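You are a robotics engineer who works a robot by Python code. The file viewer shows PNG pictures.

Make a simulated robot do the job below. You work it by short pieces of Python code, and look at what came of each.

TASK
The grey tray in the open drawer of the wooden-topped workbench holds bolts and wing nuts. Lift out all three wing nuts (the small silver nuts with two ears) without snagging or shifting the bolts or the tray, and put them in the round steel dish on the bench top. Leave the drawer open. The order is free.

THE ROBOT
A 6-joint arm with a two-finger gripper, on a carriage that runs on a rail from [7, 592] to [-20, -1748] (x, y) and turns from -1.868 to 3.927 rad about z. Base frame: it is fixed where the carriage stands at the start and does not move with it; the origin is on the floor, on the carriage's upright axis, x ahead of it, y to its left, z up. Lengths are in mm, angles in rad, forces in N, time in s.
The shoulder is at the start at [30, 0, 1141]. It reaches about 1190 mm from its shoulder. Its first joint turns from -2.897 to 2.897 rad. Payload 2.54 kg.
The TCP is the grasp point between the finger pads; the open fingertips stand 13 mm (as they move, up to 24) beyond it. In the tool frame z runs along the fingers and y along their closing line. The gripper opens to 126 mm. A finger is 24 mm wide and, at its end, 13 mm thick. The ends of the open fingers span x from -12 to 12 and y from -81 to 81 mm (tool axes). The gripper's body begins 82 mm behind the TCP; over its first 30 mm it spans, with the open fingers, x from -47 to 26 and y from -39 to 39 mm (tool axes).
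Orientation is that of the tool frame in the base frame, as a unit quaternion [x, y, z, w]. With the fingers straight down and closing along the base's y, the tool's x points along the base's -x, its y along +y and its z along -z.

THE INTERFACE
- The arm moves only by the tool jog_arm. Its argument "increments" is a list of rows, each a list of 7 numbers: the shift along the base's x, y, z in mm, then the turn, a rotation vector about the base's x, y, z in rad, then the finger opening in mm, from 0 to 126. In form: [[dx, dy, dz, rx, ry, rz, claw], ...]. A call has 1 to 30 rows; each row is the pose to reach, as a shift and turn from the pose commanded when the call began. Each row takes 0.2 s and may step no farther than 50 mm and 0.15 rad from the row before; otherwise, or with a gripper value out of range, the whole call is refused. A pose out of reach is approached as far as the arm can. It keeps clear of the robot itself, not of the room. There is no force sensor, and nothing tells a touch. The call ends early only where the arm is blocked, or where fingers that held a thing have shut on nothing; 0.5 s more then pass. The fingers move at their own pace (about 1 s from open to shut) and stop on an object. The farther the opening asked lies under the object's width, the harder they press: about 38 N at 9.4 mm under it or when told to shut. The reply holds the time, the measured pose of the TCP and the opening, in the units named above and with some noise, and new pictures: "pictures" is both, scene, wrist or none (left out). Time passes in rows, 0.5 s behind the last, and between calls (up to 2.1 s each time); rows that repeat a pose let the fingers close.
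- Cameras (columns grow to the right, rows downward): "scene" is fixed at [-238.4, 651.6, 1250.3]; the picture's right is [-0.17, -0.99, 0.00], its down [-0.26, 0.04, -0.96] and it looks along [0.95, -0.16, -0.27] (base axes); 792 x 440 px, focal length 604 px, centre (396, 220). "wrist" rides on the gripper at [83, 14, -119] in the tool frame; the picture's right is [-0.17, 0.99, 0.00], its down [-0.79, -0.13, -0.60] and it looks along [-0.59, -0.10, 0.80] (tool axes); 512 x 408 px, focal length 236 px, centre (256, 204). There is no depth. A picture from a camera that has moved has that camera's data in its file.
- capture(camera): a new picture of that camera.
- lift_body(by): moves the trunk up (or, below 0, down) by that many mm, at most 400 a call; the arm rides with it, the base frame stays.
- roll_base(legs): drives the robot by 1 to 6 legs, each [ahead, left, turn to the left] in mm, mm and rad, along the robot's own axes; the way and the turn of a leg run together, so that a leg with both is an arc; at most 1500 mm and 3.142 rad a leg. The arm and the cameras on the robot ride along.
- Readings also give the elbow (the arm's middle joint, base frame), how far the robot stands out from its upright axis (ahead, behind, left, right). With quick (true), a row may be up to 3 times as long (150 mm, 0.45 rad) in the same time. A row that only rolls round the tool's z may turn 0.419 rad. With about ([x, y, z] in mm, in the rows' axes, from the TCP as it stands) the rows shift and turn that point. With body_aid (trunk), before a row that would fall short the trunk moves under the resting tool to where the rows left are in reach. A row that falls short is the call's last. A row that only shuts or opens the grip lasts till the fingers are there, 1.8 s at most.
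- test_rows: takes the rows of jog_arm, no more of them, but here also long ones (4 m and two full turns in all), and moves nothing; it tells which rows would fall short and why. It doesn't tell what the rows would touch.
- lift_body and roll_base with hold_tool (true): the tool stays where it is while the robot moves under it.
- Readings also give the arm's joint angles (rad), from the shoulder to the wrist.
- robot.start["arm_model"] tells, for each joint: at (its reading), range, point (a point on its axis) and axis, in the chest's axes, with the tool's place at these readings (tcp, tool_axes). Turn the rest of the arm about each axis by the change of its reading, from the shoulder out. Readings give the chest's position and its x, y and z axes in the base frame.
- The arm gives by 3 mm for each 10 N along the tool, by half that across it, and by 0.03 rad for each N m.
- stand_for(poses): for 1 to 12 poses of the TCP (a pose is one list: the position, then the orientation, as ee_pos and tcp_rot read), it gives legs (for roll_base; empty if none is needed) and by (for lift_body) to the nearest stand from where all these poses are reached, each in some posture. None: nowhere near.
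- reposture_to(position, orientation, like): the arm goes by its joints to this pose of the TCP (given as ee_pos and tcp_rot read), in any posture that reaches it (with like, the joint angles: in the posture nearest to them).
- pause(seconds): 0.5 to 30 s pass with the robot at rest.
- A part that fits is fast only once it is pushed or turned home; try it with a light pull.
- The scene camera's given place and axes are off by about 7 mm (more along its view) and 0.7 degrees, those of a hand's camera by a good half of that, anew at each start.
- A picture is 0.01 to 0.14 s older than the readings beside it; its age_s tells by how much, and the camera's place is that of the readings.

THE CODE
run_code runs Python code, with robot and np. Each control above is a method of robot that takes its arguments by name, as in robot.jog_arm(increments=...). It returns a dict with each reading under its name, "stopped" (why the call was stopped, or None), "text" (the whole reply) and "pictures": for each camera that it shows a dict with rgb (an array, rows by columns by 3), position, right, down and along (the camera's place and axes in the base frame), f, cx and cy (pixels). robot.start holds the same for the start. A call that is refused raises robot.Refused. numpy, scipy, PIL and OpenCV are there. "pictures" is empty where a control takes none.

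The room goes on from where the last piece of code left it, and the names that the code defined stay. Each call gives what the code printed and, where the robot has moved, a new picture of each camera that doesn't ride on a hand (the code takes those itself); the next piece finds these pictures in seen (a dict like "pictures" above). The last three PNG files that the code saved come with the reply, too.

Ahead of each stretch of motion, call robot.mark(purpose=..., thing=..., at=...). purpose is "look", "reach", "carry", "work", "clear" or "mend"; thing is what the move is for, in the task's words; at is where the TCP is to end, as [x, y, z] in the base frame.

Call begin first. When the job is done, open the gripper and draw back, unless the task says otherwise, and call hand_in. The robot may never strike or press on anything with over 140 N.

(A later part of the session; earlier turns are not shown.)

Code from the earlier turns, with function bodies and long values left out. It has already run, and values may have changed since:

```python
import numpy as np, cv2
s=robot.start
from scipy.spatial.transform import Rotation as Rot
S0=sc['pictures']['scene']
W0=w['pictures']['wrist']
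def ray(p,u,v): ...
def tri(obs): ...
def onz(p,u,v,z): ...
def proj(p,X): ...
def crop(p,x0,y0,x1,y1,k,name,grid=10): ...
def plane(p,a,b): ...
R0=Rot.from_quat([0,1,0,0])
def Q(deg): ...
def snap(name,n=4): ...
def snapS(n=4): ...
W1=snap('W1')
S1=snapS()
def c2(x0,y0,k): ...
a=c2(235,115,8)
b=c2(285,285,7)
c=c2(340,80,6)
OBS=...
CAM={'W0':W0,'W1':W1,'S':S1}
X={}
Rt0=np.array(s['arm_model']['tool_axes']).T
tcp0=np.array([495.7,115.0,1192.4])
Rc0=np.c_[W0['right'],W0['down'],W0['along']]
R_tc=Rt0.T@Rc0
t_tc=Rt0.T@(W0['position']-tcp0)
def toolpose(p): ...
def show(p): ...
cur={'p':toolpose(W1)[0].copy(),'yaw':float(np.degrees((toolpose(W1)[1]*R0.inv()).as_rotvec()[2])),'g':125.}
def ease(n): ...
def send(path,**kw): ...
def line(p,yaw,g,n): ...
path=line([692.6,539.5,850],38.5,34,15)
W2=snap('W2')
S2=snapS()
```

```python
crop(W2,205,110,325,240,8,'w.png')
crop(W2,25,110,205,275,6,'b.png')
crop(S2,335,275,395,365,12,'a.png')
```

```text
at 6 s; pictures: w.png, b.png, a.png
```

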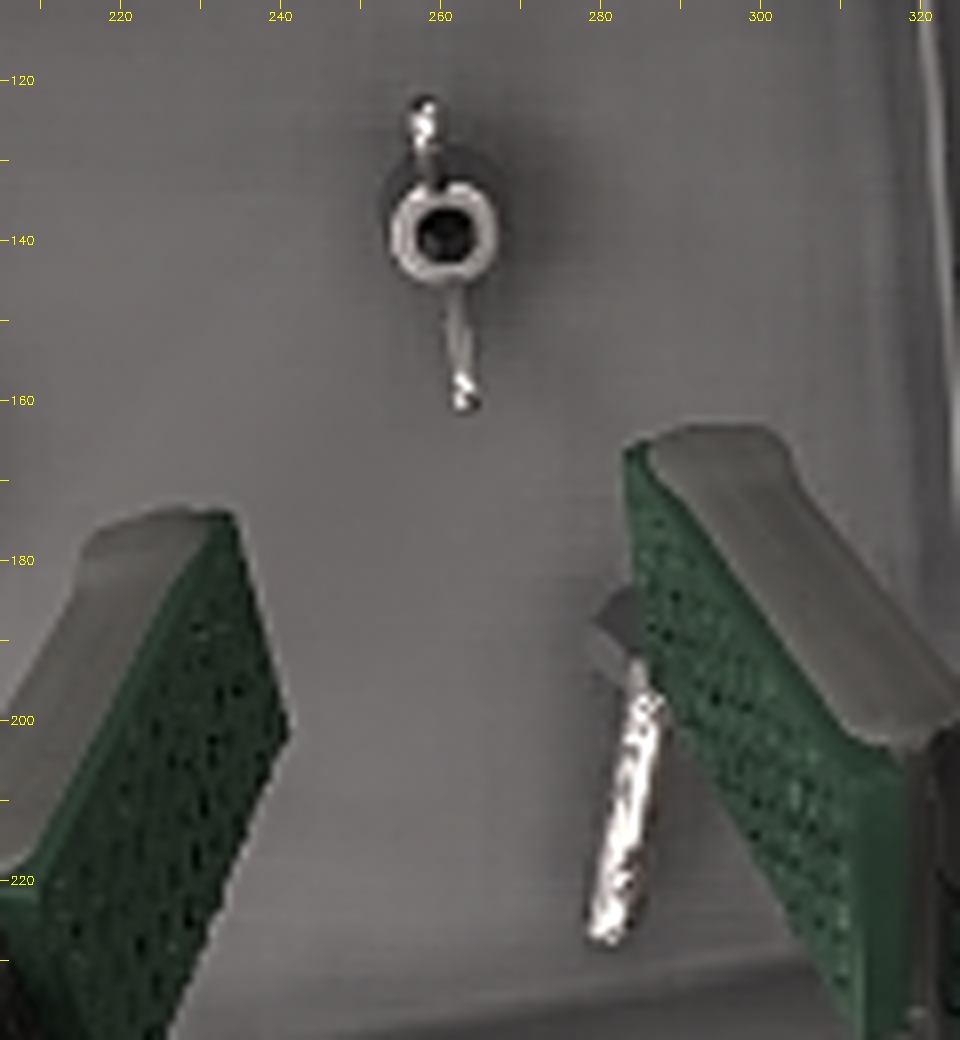

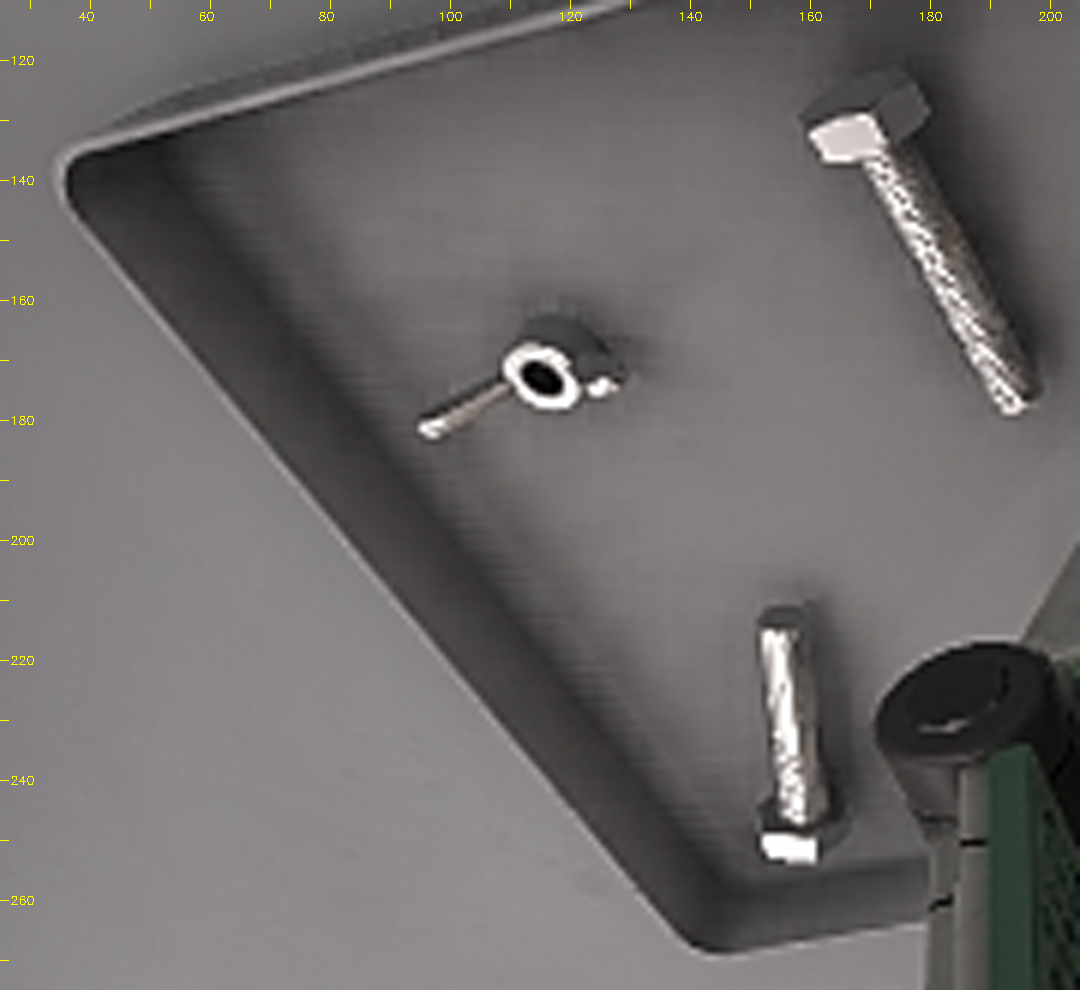

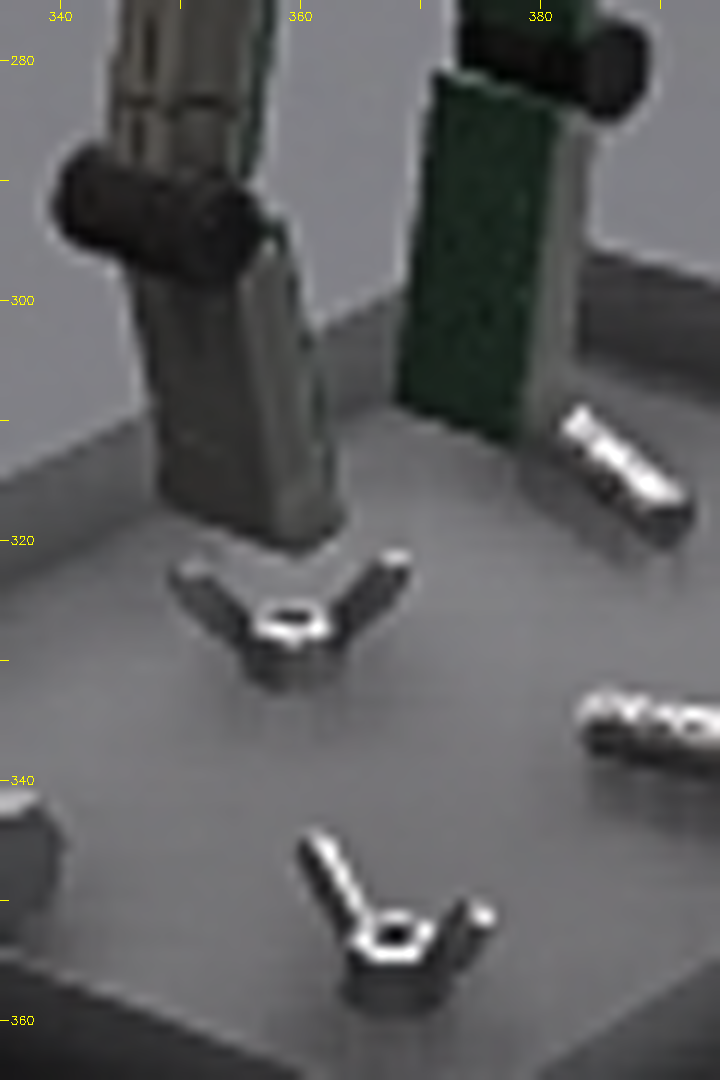

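```python
crop(S1,380,50,530,125,8,'a.png')
im=np.hstack([W1['rgb'][150:280,120:185],W1['rgb'][150:280,355:420]])
crop(im,0,0,130,130,8,'w.png',grid=0)
crop(S0,625,60,765,115,9,'b.png')
```

```text
at 6 s; pictures: a.png, w.png, b.png
```

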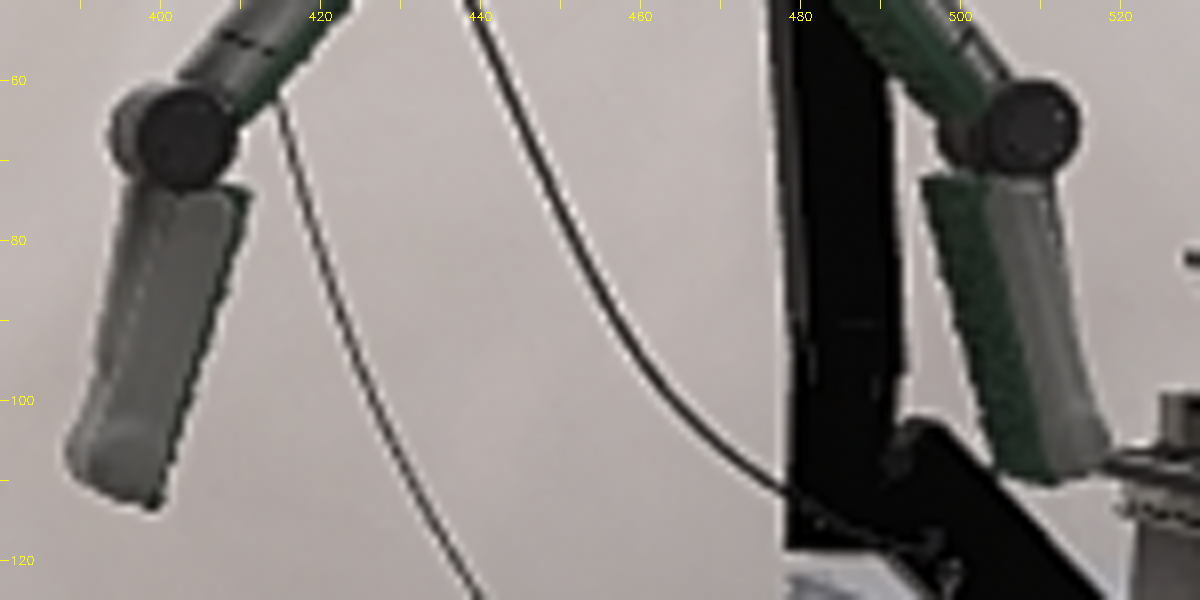

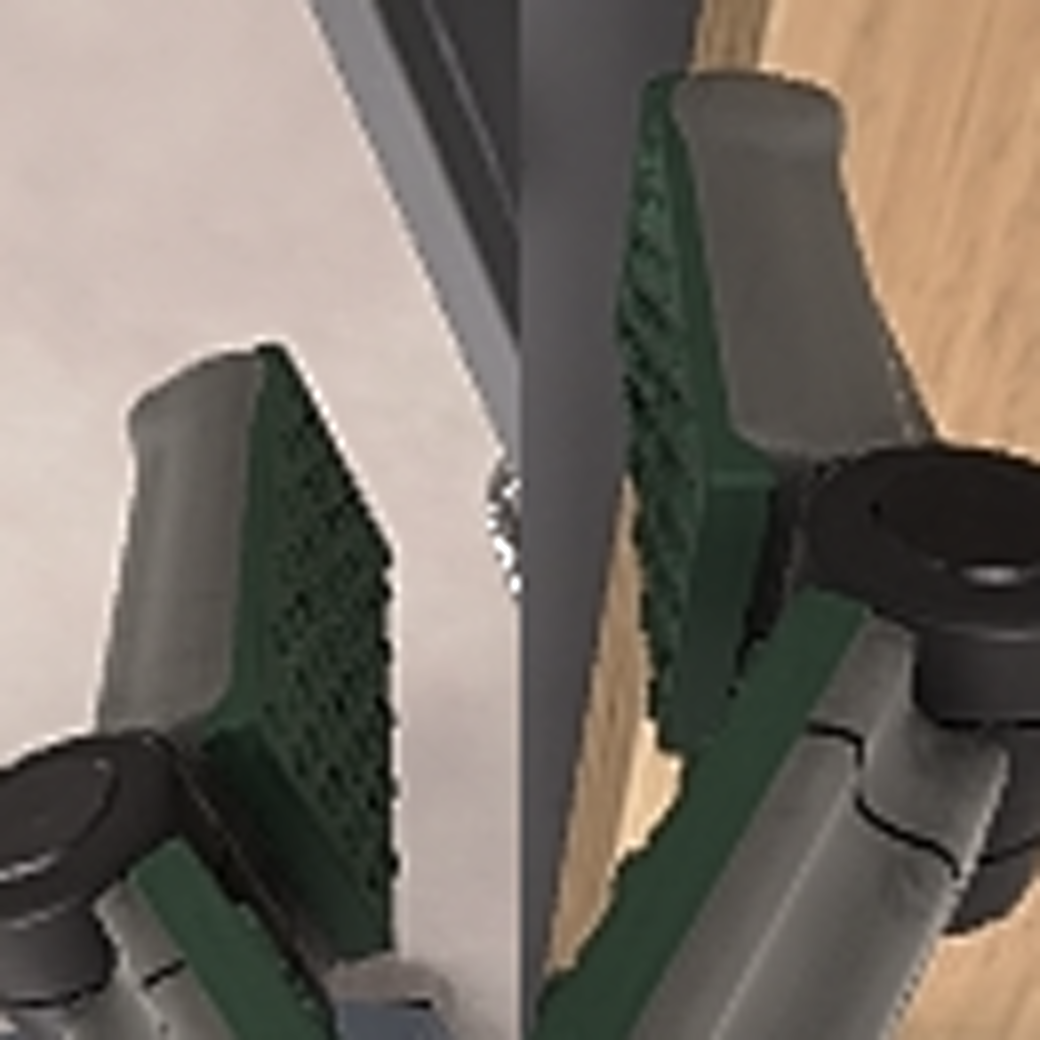

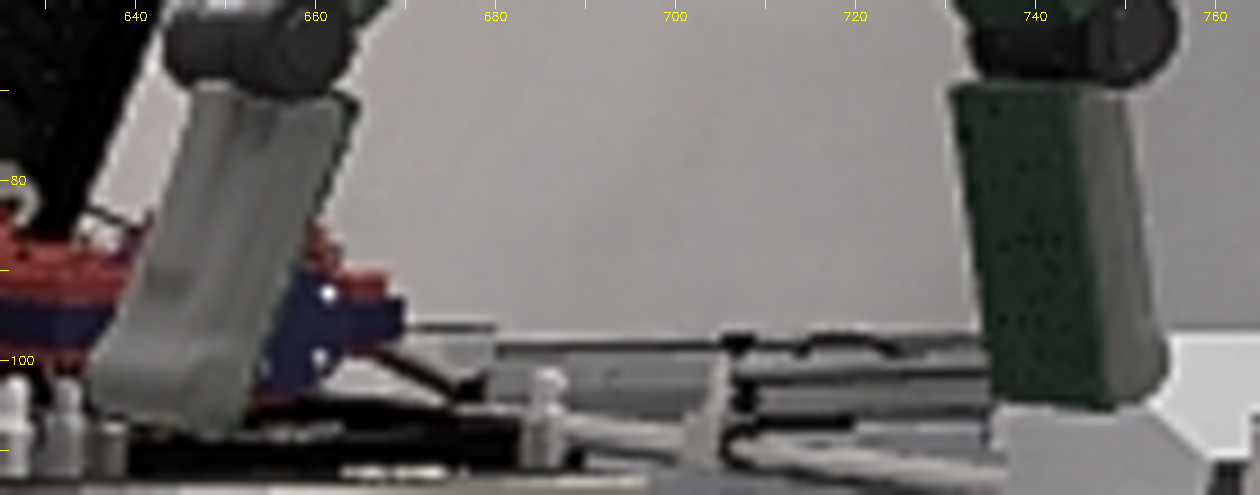

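```python
from scipy.optimize import least_squares
a=c2(205,110,8);b=c2(25,110,6)
OBS['A']['W2']=a(446,235);OBS['A1']['W2']=a(464,392);OBS['A2']['W2']=a(423,118)
OBS['C']['W2']=b(542,377);OBS['C1']['W2']=b(600,387);OBS['C2']['W2']=b(431,428)
OBS['tr']['W2']=b(62,172);OBS['tf']['W2']=b(708,952);OBS['tn']['W2']=(314,64)
CAM['W2']=W2
FO=[] # (view, toolview, opening key, sx, sy, uv)
a1=c2(120,150,8);a2=c2(355-65,150,8);s1=c2(380,50,8);s0=c2(625,60,9);s2=c2(335,275,12)
FO+=[('W1','W1','o',1,-1,a1(282,345)),('W1','W1','o',-1,-1,a1(392,553)),('W1','W1','o',1,1,a2(648,80)),('W1','W1','o',-1,1,a2(616,320))]
FO+=[('S','W1','o',1,1,s1(160,510)),('S','W1','o',1,-1,s1(1045,485)),('S','W1','o',-1,-1,s1(997,472))]
FO+=[('S','W0','o',1,1,s0(243,434)),('S','W0','o',1,-1,s0(1103,410)),('S','W0','o',-1,-1,s0(992,402))]
FO+=[('W2','W2','n',1,-1,a(232,512)),('W2','W2','n',-1,-1,a(290,730)),('W2','W2','n',1,1,a(625,448)),('W2','W2','n',-1,1,a(645,675))]
FO+=[('S','W2','n',-1,-1,s2(394,404)),('S','W2','n',1,-1,s2(505,443)),('S','W2','n',1,1,s2(345,522))]
def corr(p,d):
    Rc=np.c_[p['right'],p['down'],p['along']];Rn=Rc@Rot.from_rotvec(np.radians(d[3:6])).as_matrix()
    q=dict(p);q.update(position=p['position']+Rc@d[:3],right=Rn[:,0],down=Rn[:,1],along=Rn[:,2]);return q
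def BA(verbose=True):
    global dS,dW,FG
    keys=[k for k in OBS if not k.startswith('b')]
    TP={n:toolpose(p) for n,p in CAM.items() if n!='S'}
    def res(x,pr=False):
        C={n:corr(p,x[:6] if n=='S' else x[6:12]) for n,p in CAM.items()}
        out=[x[:6]/np.array([5,5,8,.5,.5,.5]),x[6:12]/np.array([3,3,4,.3,.3,.3]),(x[12:17]-np.array([11.5,67,13,16.5,23]))/np.array([.7,3,1,2,2])]
        for i,k in enumerate(keys):
            for n,uv in OBS[k].items():
                e=proj(C[n],x[17+3*i:20+3*i])-uv
                out.append(e/(0.3 if len(k)==1 else 1.0 if k[0]=='t' else 0.7))
                if pr and np.abs(e).max()>0.7: print(k,n,e)
        for n,tv,ok,sx,sy,uv in FO:
            g,z=x[13:15] if ok=='o' else x[15:17]
            e=proj(C[n],TP[tv][0]+TP[tv][1].apply([sx*x[12],sy*g,z]))-uv;out.append(e/0.7)
            if pr and np.abs(e).max()>0.7: print(n,tv,sx,sy,e)
        return np.concatenate(out)
    x0=np.r_[np.zeros(12),11.5,67,13,16.5,23,np.concatenate([X[k] for k in keys])]
    f=least_squares(res,x0,loss='soft_l1',f_scale=1.5);x=f.x;sd=np.sqrt(np.diag(np.linalg.inv(f.jac.T@f.jac)))
    res(x,verbose);dS=x[:6];dW=x[6:12];FG=x[12:17]
    print('cost',f.cost,'dS',np.round(dS,2).tolist(),'dW',np.round(dW,2).tolist(),'fing',FG,sd[12:17])
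    for i,k in enumerate(keys): X[k]=x[17+3*i:20+3*i];print(k,X[k],sd[17+3*i:20+3*i])
    for n in 'ABC':
        d=X[n+'1']-X[n+'2'];print(n,np.degrees(np.arctan2(d[1],d[0])),np.linalg.norm(d))
BA()
Sc=corr(S2,dS)
# hub height from the scene picture
for h in (6,7,8,9):
    th=np.linspace(0,2*np.pi,60);pts=X['A']+np.c_[7.3*np.cos(th),7.3*np.sin(th),-h+0*th]
    uv=proj(Sc,pts);print(h,uv[:,1].max(),uv[:,0].min(),uv[:,0].max())
print(s2(340,1015),s2(450,1015))
```

```text
cost 11.094072965185111 dS [-0.76, 3.46, -3.23, 0.18, 0.42, 0.46] dW [-3.91, -3.68, -2.94, -0.01, 0.25, 0.63] fing [11.5 70.3 13.  16.7 22.5] [0.2 0.4 0.9 0.3 1. ]
A [688.3 538.7 757.4] [0.6 0.4 1.4]
B [794.9 540.4 757.1] [1.1 0.6 1.5]
C [789.6 426.  757.6] [1.5 0.7 1.8]
A1 [700.9 548.2 766.4] [1.  0.7 1.8]
A2 [675.1 528.4 766.8] [0.8 0.6 1.8]
B1 [797.6 556.3 765.6] [2.1 1.1 2.1]
B2 [794.7 524.5 766. ] [2.1 1.1 2.1]
C1 [779.1 437.8 767.5] [2.3 1.  2.7]
C2 [799.8 414.9 768. ] [2.7 1.2 2.8]
tn [615.4 542.7 769.6] [0.7 0.8 1.9]
tl [749.7 666.1 768.5] [2.6 1.6 2.5]
tr [777.3 363.2 769.7] [2.7 1.9 3. ]
tf [910.2 485.7 771.5] [6.7 1.2 4.5]
A 37.49137686357914 32.53701646441651
B 84.90243112129288 31.905898511629715
C 132.17046424678009 30.921294627762823
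6 358.0628313073555 363.5634686300444 372.10188721469973
7 358.59509765775067 363.57517242268125 372.1114063368212
8 359.1270911280832 363.58687025205245 372.1209206133236
9 359.6588119281476 363.5985621227144 372.130430047906
(363.3333333333333, 359.5833333333333) (372.5, 359.5833333333333)
at 6 s; pictures: none, as the robot has not moved
```

```python
off=np.array([0.9,0.6,0.8])  # measured minus commanded
r=send(line(np.array([688.3,538.7,797])-off,37.5,34,4))
W3=snap('W3');S3=snapS();show(W3)
crop(W3,0,0,512,408,2,'b.png',grid=20)
crop(W3,205,120,325,240,8,'w.png')
crop(S3,335,295,395,370,12,'a.png')
print(proj(corr(W3,dW),X['A']))
```

```text
stopped: None t 7.4 ee [688.0, 536.7, 797.2] [-0.323, 0.946, -0.002, 0.0] gap 32.8 trunk [-361.0, 129.0]
W3 [array([613.9, 497.9, 914.9]), array([613.9, 497.9, 914.9]), array([613.9, 497.9, 914.9]), array([613.9, 497.9, 914.9])]
tool [687.7 537.3 796. ] rotvec deg [-0.07, -0.12, 37.58]
[261.8 174.4]
at 7 s; pictures: scene, b.png, w.png, a.png
```

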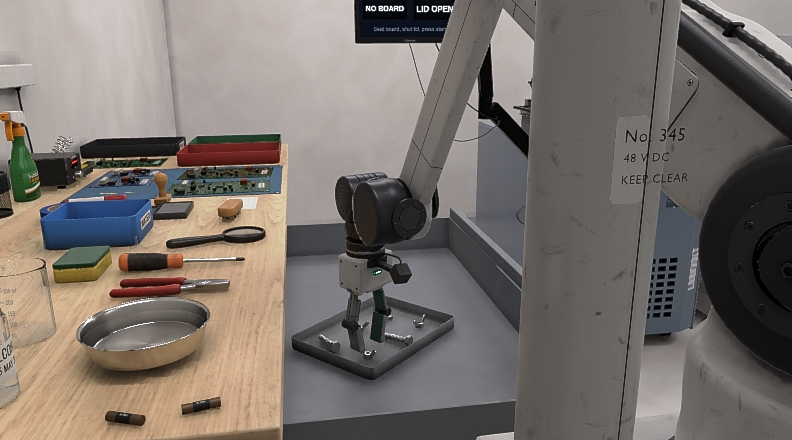

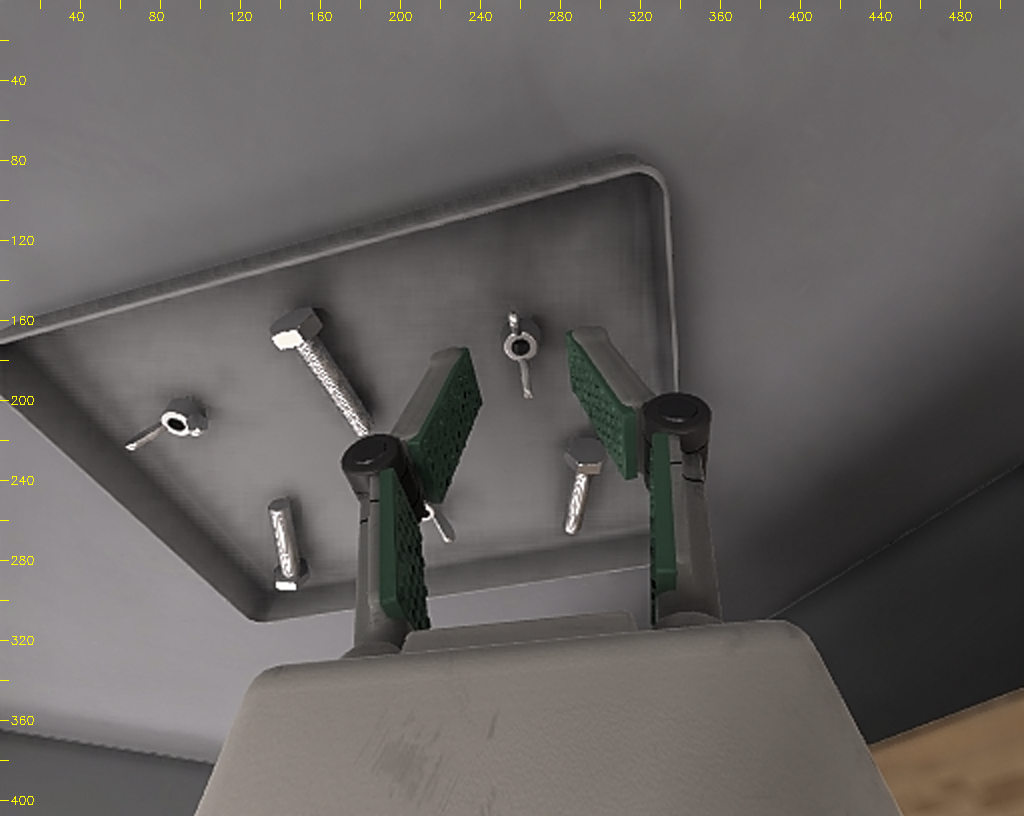

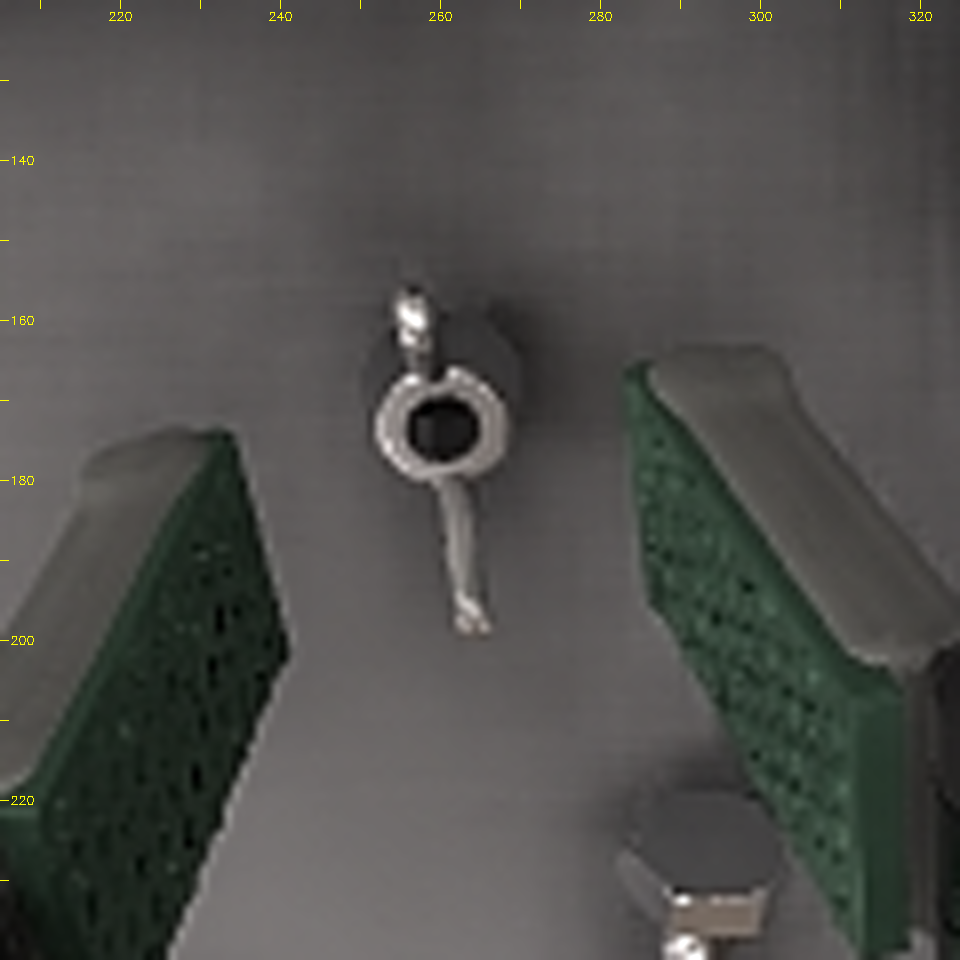

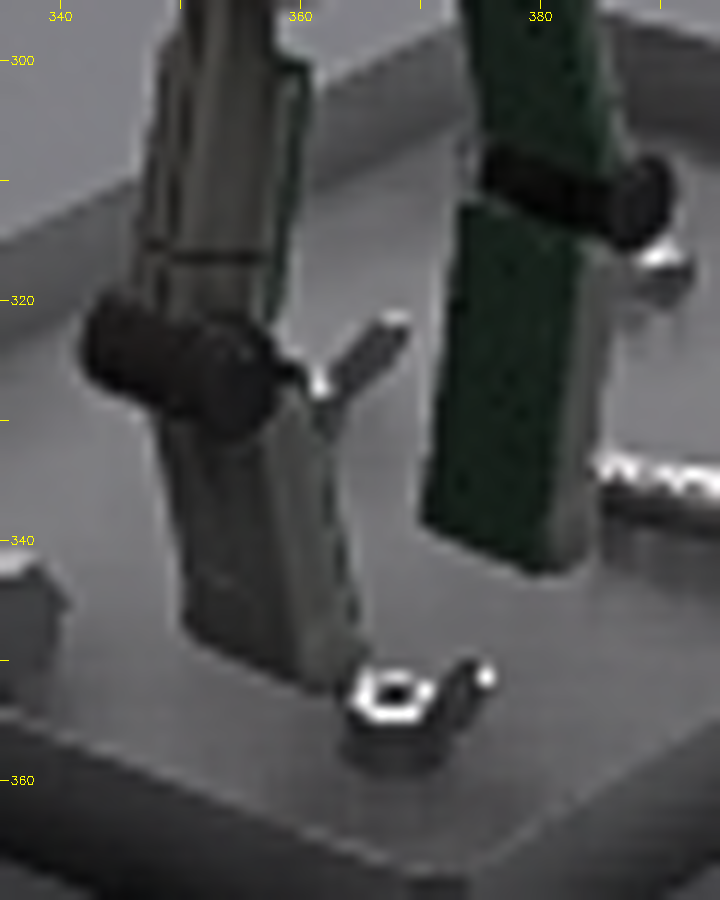

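```python
def hole(p,uv,r=3.5):
    g=p['rgb'].astype(float).mean(2);u,v=uv
    yy,xx=np.mgrid[:g.shape[0],:g.shape[1]]+0.5
    for i in range(6):
        m=np.clip(r+0.5-np.hypot(xx-u,yy-v),0,1);w=m*np.clip(130-g,0,80)
        u,v=(w*xx).sum()/w.sum(),(w*yy).sum()/w.sum()
    return (float(u),float(v))
a=c2(205,120,8);s3=c2(335,295,12)
CAM['W3']=W3
OBS['A']['W3']=hole(W3,a(443,429),6);OBS['A1']['W3']=a(469,610);OBS['A2']['W3']=a(412,315)
OBS['C']['W3']=hole(W3,(88,212),4.5);print(OBS['A']['W3'],OBS['C']['W3'])
FO+=[('S','W3','n',-1,-1,s3(419,521)),('S','W3','n',1,-1,s3(533,576)),('W3','W3','n',-1,1,a(648,598))]
def BA(verbose=True):
    global dS,dW,FG,DV
    keys=[k for k in OBS if not k.startswith('b')];views=[n for n in CAM if n!='S'];nk=17+3*len(keys)
    TP={n:toolpose(CAM[n]) for n in views}
    def res(x,pr=False):
        C={n:corr(p,x[:6] if n=='S' else x[6:12]) for n,p in CAM.items()}
        dv={n:x[nk+3*i:nk+3*i+3] for i,n in enumerate(views)}
        for n in views: C[n]['position']=C[n]['position']+dv[n]
        out=[x[:6]/np.array([5,5,8,.5,.5,.5]),x[6:12]/np.array([3,3,4,.3,.3,.3]),(x[12:17]-np.array([11.5,69,13,16.5,23]))/np.array([.7,3,1,2,1]),x[nk:]/0.7]
        for i,k in enumerate(keys):
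            for n,uv in OBS[k].items():
                e=proj(C[n],x[17+3*i:20+3*i])-uv
                out.append(e/(0.3 if len(k)==1 else 1.0 if k[0]=='t' else 0.7))
                if pr and np.abs(e).max()>0.8: print(k,n,e)
        for n,tv,ok,sx,sy,uv in FO:
            g,z=x[13:15] if ok=='o' else x[15:17]
            e=proj(C[n],TP[tv][0]+dv[tv]+TP[tv][1].apply([sx*x[12],sy*g,z]))-uv;out.append(e/0.7)
            if pr and np.abs(e).max()>0.8: print(n,tv,sx,sy,e)
        return np.concatenate(out)
    x0=np.r_[np.zeros(12),11.5,67,13,16.5,23,np.concatenate([X[k] for k in keys]),np.zeros(3*len(views))]
    f=least_squares(res,x0,loss='soft_l1',f_scale=1.5);x=f.x;sd=np.sqrt(np.diag(np.linalg.inv(f.jac.T@f.jac)))
    res(x,verbose);dS=x[:6];dW=x[6:12];FG=x[12:17];DV={n:x[nk+3*i:nk+3*i+3] for i,n in enumerate(views)}
    print('cost',f.cost,'dS',np.round(dS,2).tolist(),'dW',np.round(dW,2).tolist(),'fing',FG,sd[12:17],DV)
    for i,k in enumerate(keys): X[k]=x[17+3*i:20+3*i];print(k,X[k],sd[17+3*i:20+3*i])
    for n in 'ABC':
        d=X[n+'1']-X[n+'2'];print(n,np.degrees(np.arctan2(d[1],d[0])),np.linalg.norm(d))
BA()
crop(W1,400,0,512,260,4,'w.png')
crop(S1,60,240,260,380,6,'a.png')
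```

```text
(260.479812918594, 173.55569654658495) (87.99121858625841, 212.24166420997526)
cost 11.163296503336571 dS [-0.29, 1.42, -1.83, 0.04, 0.42, 0.44] dW [-3.68, -3.78, -2.43, 0.02, 0.18, 0.6] fing [11.5 70.2 13.2 16.6 22.6] [0.2 0.4 0.8 0.2 0.8] {'W0': array([0.2, 0.4, 0. ]), 'W1': array([-0.1, -0.3,  0.3]), 'W2': array([-0.1, -0.6, -0.4]), 'W3': array([0. , 0.5, 0.1])}
A [688.1 538.  757. ] [0.7 0.7 1.3]
B [794.6 539.7 756.5] [1.3 0.9 1.4]
C [789.6 425.3 756.7] [1.5 0.9 1.6]
A1 [700.6 547.4 765.7] [1.1 0.8 1.8]
A2 [675.  527.7 766.4] [0.9 0.7 1.7]
B1 [797.3 555.6 765. ] [2.2 1.3 2. ]
B2 [794.5 523.8 765.4] [2.2 1.2 2.1]
C1 [779.1 437.2 766.7] [2.4 1.1 2.6]
C2 [800.  414.2 767.1] [2.7 1.3 2.7]
tn [615.4 542.  769.3] [0.9 0.9 1.9]
tl [749.5 665.3 767.9] [2.6 1.7 2.5]
tr [777.4 362.5 768.9] [2.7 2.  3. ]
tf [910.8 485.  770.2] [6.8 1.4 4.6]
A 37.58312419712545 32.285410022442285
B 84.88992279394736 31.8785532194543
C 132.27899907003484 31.04744949293521
at 7 s; pictures: w.png, a.png
```

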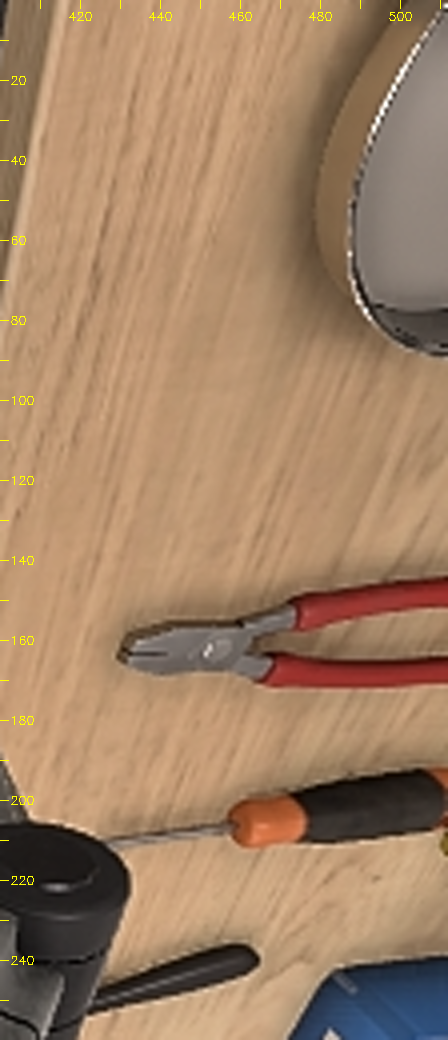

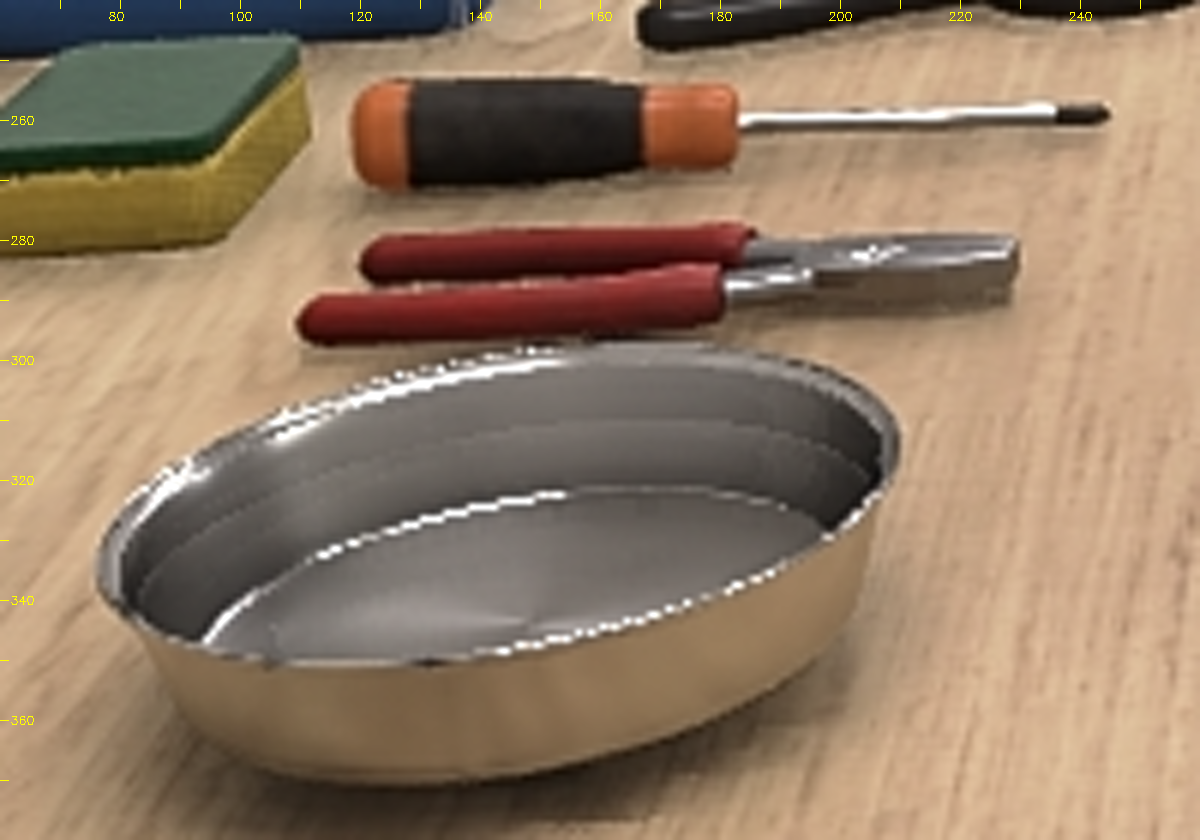

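```python
Sc=corr(S1,dS);W1c=corr(W1,dW);W0c=corr(W0,dW)
print('bench',tri([(Sc,257.6,197),(W0c,476,315.5)]),tri([(Sc,255.5,209),(W0c,491.5,294.5)]),tri([(Sc,280.5,193.5),(W0c,455.5,321)]))
a=c2(60,240,6);b=c2(400,0,4)
rim=[(Sc,a(*q)) for q in [(97,575),(130,618),(270,662),(430,663),(600,630),(780,568),(870,500),(901,440),(850,375),(680,341),(500,352),(300,408),(170,475)]]+[(W1c,b(*q)) for q in [(440,12),(385,100),(352,200),(350,270),(380,330),(430,355)]]
def rs(x): return [np.linalg.norm(onz(p,*uv,x[2])[:2]-x[:2])-x[3] for p,uv in rim]
f=least_squares(rs,[515,850,920,80]);print('dish rim',f.x,np.array(rs(f.x)));DISH=f.x
for z in (888,890,892,894,896,898):
    print(z,[round(np.linalg.norm(onz(Sc,*a(*q),z)[:2]-DISH[:2]),1) for q in [(400,785),(650,745),(250,745),(560,494),(330,553),(700,488),(210,635),(525,622)]])
r=send(line([687.9,538.2,773.3],37.5,34,3)+[np.array([687.9,538.2,773.3,37.5,6])])
W4=snap('W4');S4=snapS();show(W4)
crop(W4,205,130,325,250,8,'w.png')
crop(S4,335,295,395,370,12,'a.png')
```

```text
bench (array([1318.3,  738.7,  894.2]), [0.1, 0.1]) (array([1189.8,  738.3,  894.4]), [0.1, 0.1]) (array([1344.8,  680.6,  894.6]), [0.1, 0.1])
dish rim [472.3 833.2 939.9  74.6] [ 0.2  0.   0.8  1.5 -0.3  0.8 -0.6  0.1  0.7  1.3  1.8 -1.5 -1.9 -1.3
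 -0.7 -0.9 -0.4  0.1  0.3]
888 [np.float64(31.7), np.float64(27.7), np.float64(56.3), np.float64(115.1), np.float64(110.6), np.float64(111.5), np.float64(94.8), np.float64(48.5)]
890 [np.float64(33.7), np.float64(30.7), np.float64(55.1), np.float64(110.4), np.float64(106.2), np.float64(107.1), np.float64(91.2), np.float64(44.2)]
892 [np.float64(36.1), np.float64(33.8), np.float64(54.2), np.float64(105.7), np.float64(101.9), np.float64(102.7), np.float64(87.8), np.float64(39.8)]
894 [np.float64(38.8), np.float64(37.1), np.float64(53.6), np.float64(101.0), np.float64(97.5), np.float64(98.4), np.float64(84.5), np.float64(35.5)]
896 [np.float64(41.7), np.float64(40.5), np.float64(53.4), np.float64(96.3), np.float64(93.2), np.float64(94.0), np.float64(81.2), np.float64(31.1)]
898 [np.float64(44.7), np.float64(44.0), np.float64(53.4), np.float64(91.6), np.float64(88.9), np.float64(89.7), np.float64(78.1), np.float64(26.8)]
stopped: None t 9.8 ee [689.0, 537.7, 775.0] [-0.323, 0.946, -0.001, 0.001] gap 11.6 trunk [-361.0, 129.0]
W4 [array([614.4, 497.2, 892.6]), array([614.4, 497.2, 892.6]), array([614.4, 497.2, 892.6]), array([614.4, 497.2, 892.6])]
tool [687.8 536.9 773.6] rotvec deg [0.09, -0.0, 37.67]
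at 10 s; pictures: scene, w.png, a.png
```

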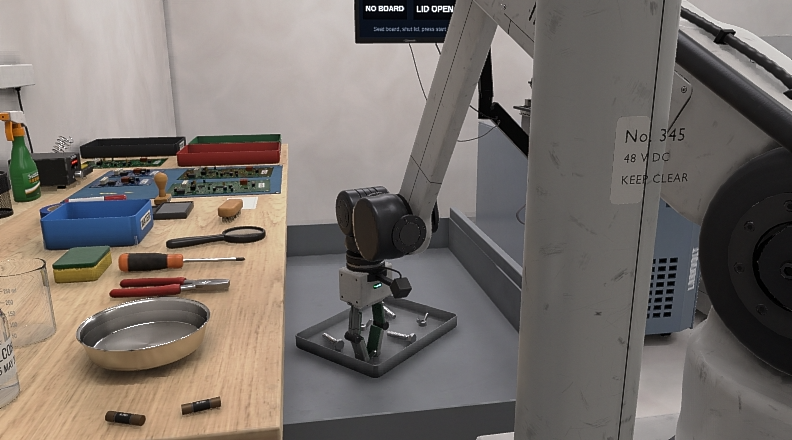

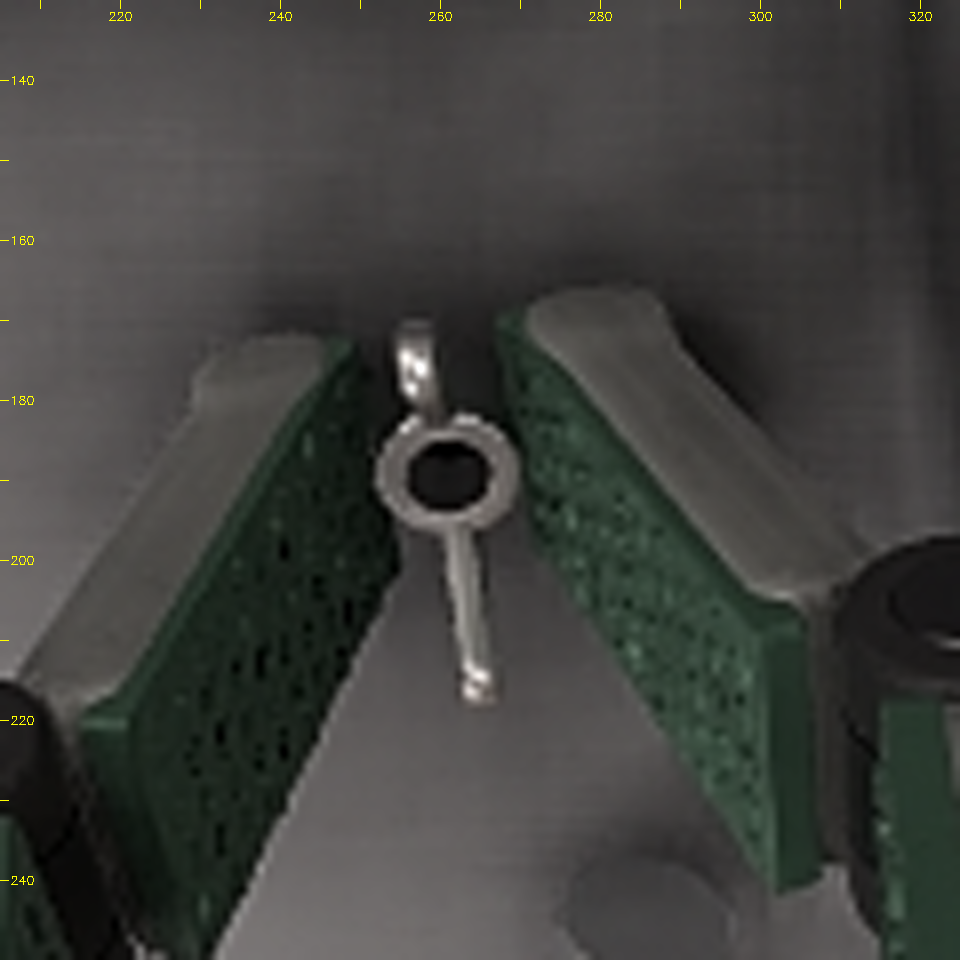

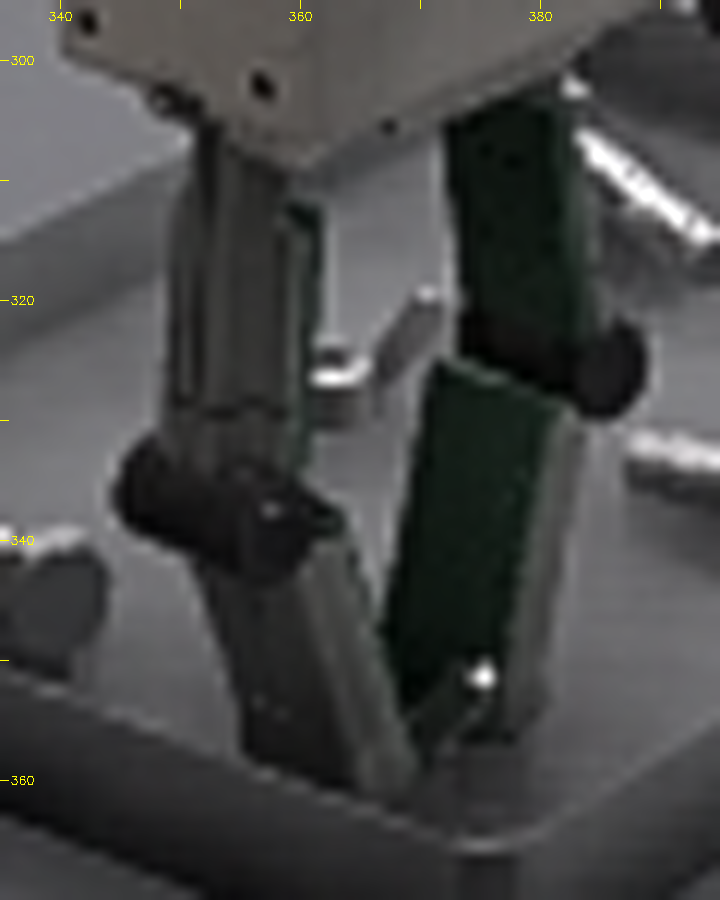

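```python
crop(S4,285,285,465,385,7,'a.png')
crop(W4,0,0,512,408,2,'w.png',grid=20)
crop(S3,285,285,465,385,7,'b.png')
def shift(pa,pb,box):
    x0,y0,x1,y1=box;k=8
    A=cv2.resize(pa['rgb'][y0:y1,x0:x1].mean(2).astype(np.float32),None,fx=k,fy=k,interpolation=cv2.INTER_CUBIC)
    B=cv2.resize(pb['rgb'][y0-10:y1+10,x0-10:x1+10].mean(2).astype(np.float32),None,fx=k,fy=k,interpolation=cv2.INTER_CUBIC)
    m=cv2.matchTemplate(B,A,cv2.TM_CCOEFF_NORMED);_,v,_,l=cv2.minMaxLoc(m)
    d=np.array(l)/k-10;c=np.array([(x0+x1)/2,(y0+y1)/2])
    return d,onz(Sc,*(c+d),760)-onz(Sc,*c,760),round(v,2)
BOX={'near':(358,364,386,383),'right':(440,308,458,330),'C':(411,312,428,330),'b2':(396,331,415,346),'b1':(316,332,340,352)}
for k,bx in BOX.items(): print(k,shift(S1,S4,bx),shift(S1,S3,bx)[1])
```

```text
near (array([ 4.2, -1.9]), array([ 4.6, -7.5,  0. ]), 0.89) [0. 0. 0.]
right (array([ 2.9, -1.6]), array([ 6.1, -7.3,  0. ]), 0.98) [0. 0. 0.]
C (array([ 3. , -1.4]), array([ 4.9, -6.9,  0. ]), 0.9) [0. 0. 0.]
b2 (array([ 3.2, -1.9]), array([ 6.2, -7.1,  0. ]), 0.94) [ 0.5 -0.1  0. ]
b1 (array([ 3.5, -2. ]), array([ 6.6, -6.6,  0. ]), 0.92) [0. 0. 0.]
at 10 s; pictures: a.png, w.png, b.png
```

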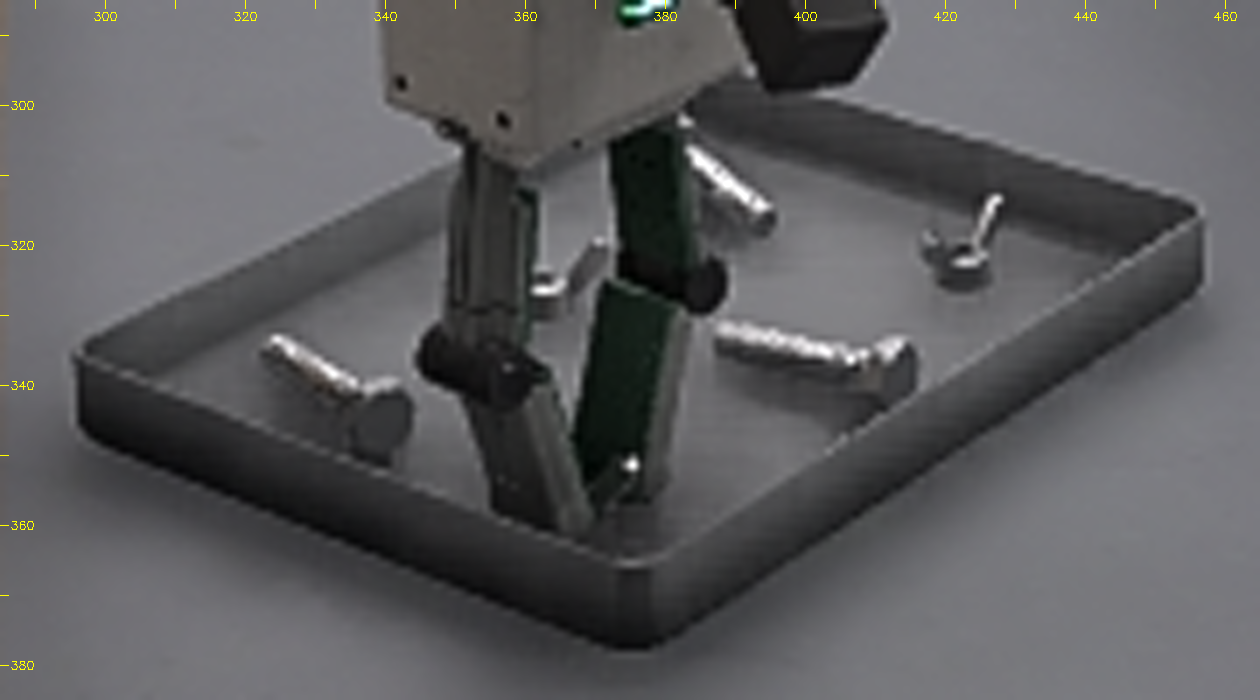

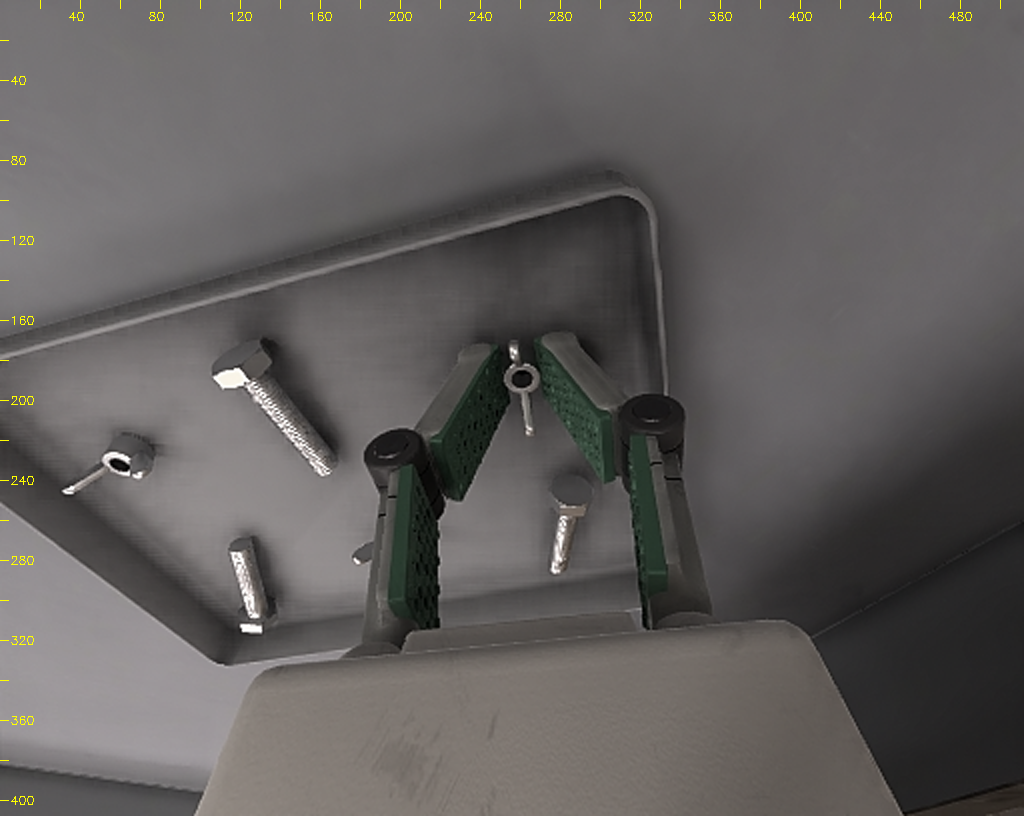

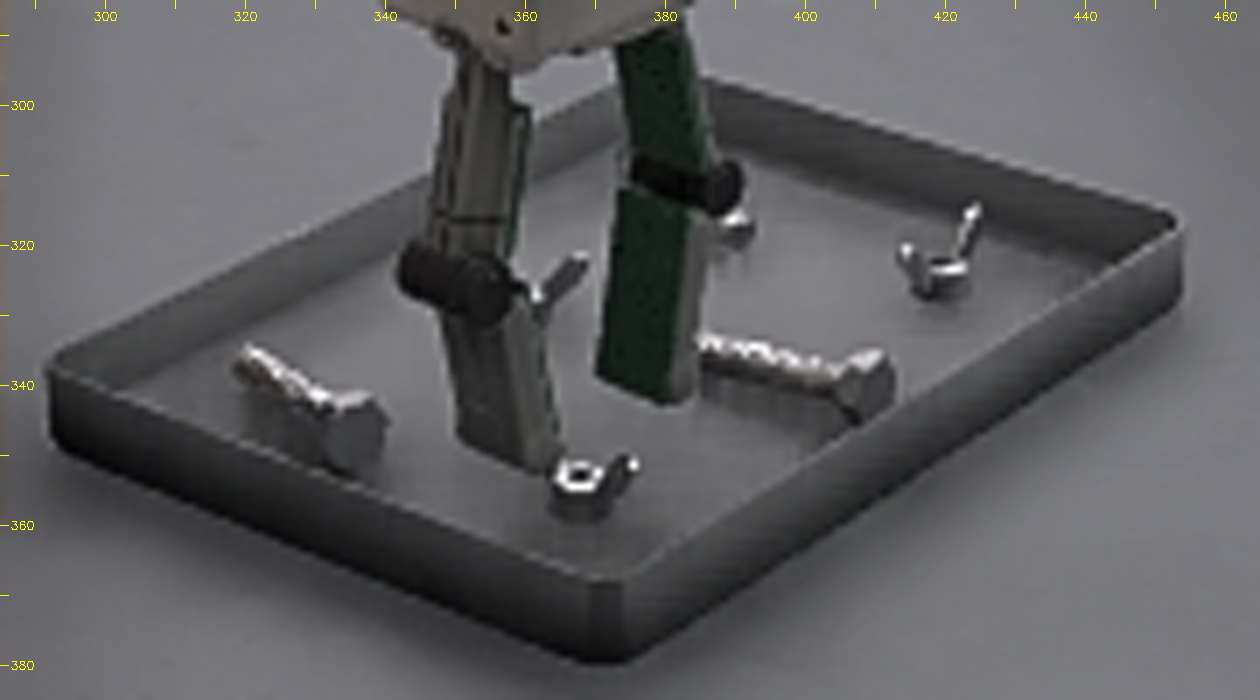

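```python
tgt=cur['p']+np.array([-5.8,7.3,-0.6])
robot.mark(purpose='mend',thing='grey tray',at=[float(v) for v in tgt])
p0=cur['p'].copy()
path=[np.r_[p0+np.array([-5.8*e,7.3*e,-0.6]),37.5,6] for e in (0.08,0.4,0.8,1.0)]
r=send(path)
W5=snap('W5');S5=snapS();show(W5)
for k,bx in BOX.items(): print(k,shift(S1,S5,bx))
crop(S5,285,285,465,385,7,'a.png')
crop(W5,0,0,512,408,2,'w.png',grid=20)
```

```text
stopped: None t 11.1 ee [683.4, 545.2, 774.4] [-0.322, 0.947, -0.002, 0.0] gap 11.6 trunk [-361.0, 129.0]
W5 [array([608.6, 505.6, 892.6]), array([608.6, 505.6, 892.6]), array([608.6, 505.6, 892.6]), array([608.6, 505.6, 892.6])]
tool [682.1 545.2 773.7] rotvec deg [0.08, -0.04, 37.6]
near (array([-0.1,  0.1]), array([-0.3,  0.2,  0. ]), 0.86)
right (array([0.2, 0. ]), array([-0.1, -0.5,  0. ]), 0.99)
C (array([ 0.4, -0.1]), array([ 0.4, -0.8,  0. ]), 0.93)
b2 (array([ 0.4, -0.2]), array([ 0.8, -0.8,  0. ]), 0.96)
b1 (array([ 0.1, -0.6]), array([ 2.4, -0.4,  0. ]), 0.92)
at 11 s; pictures: scene, a.png, w.png
```

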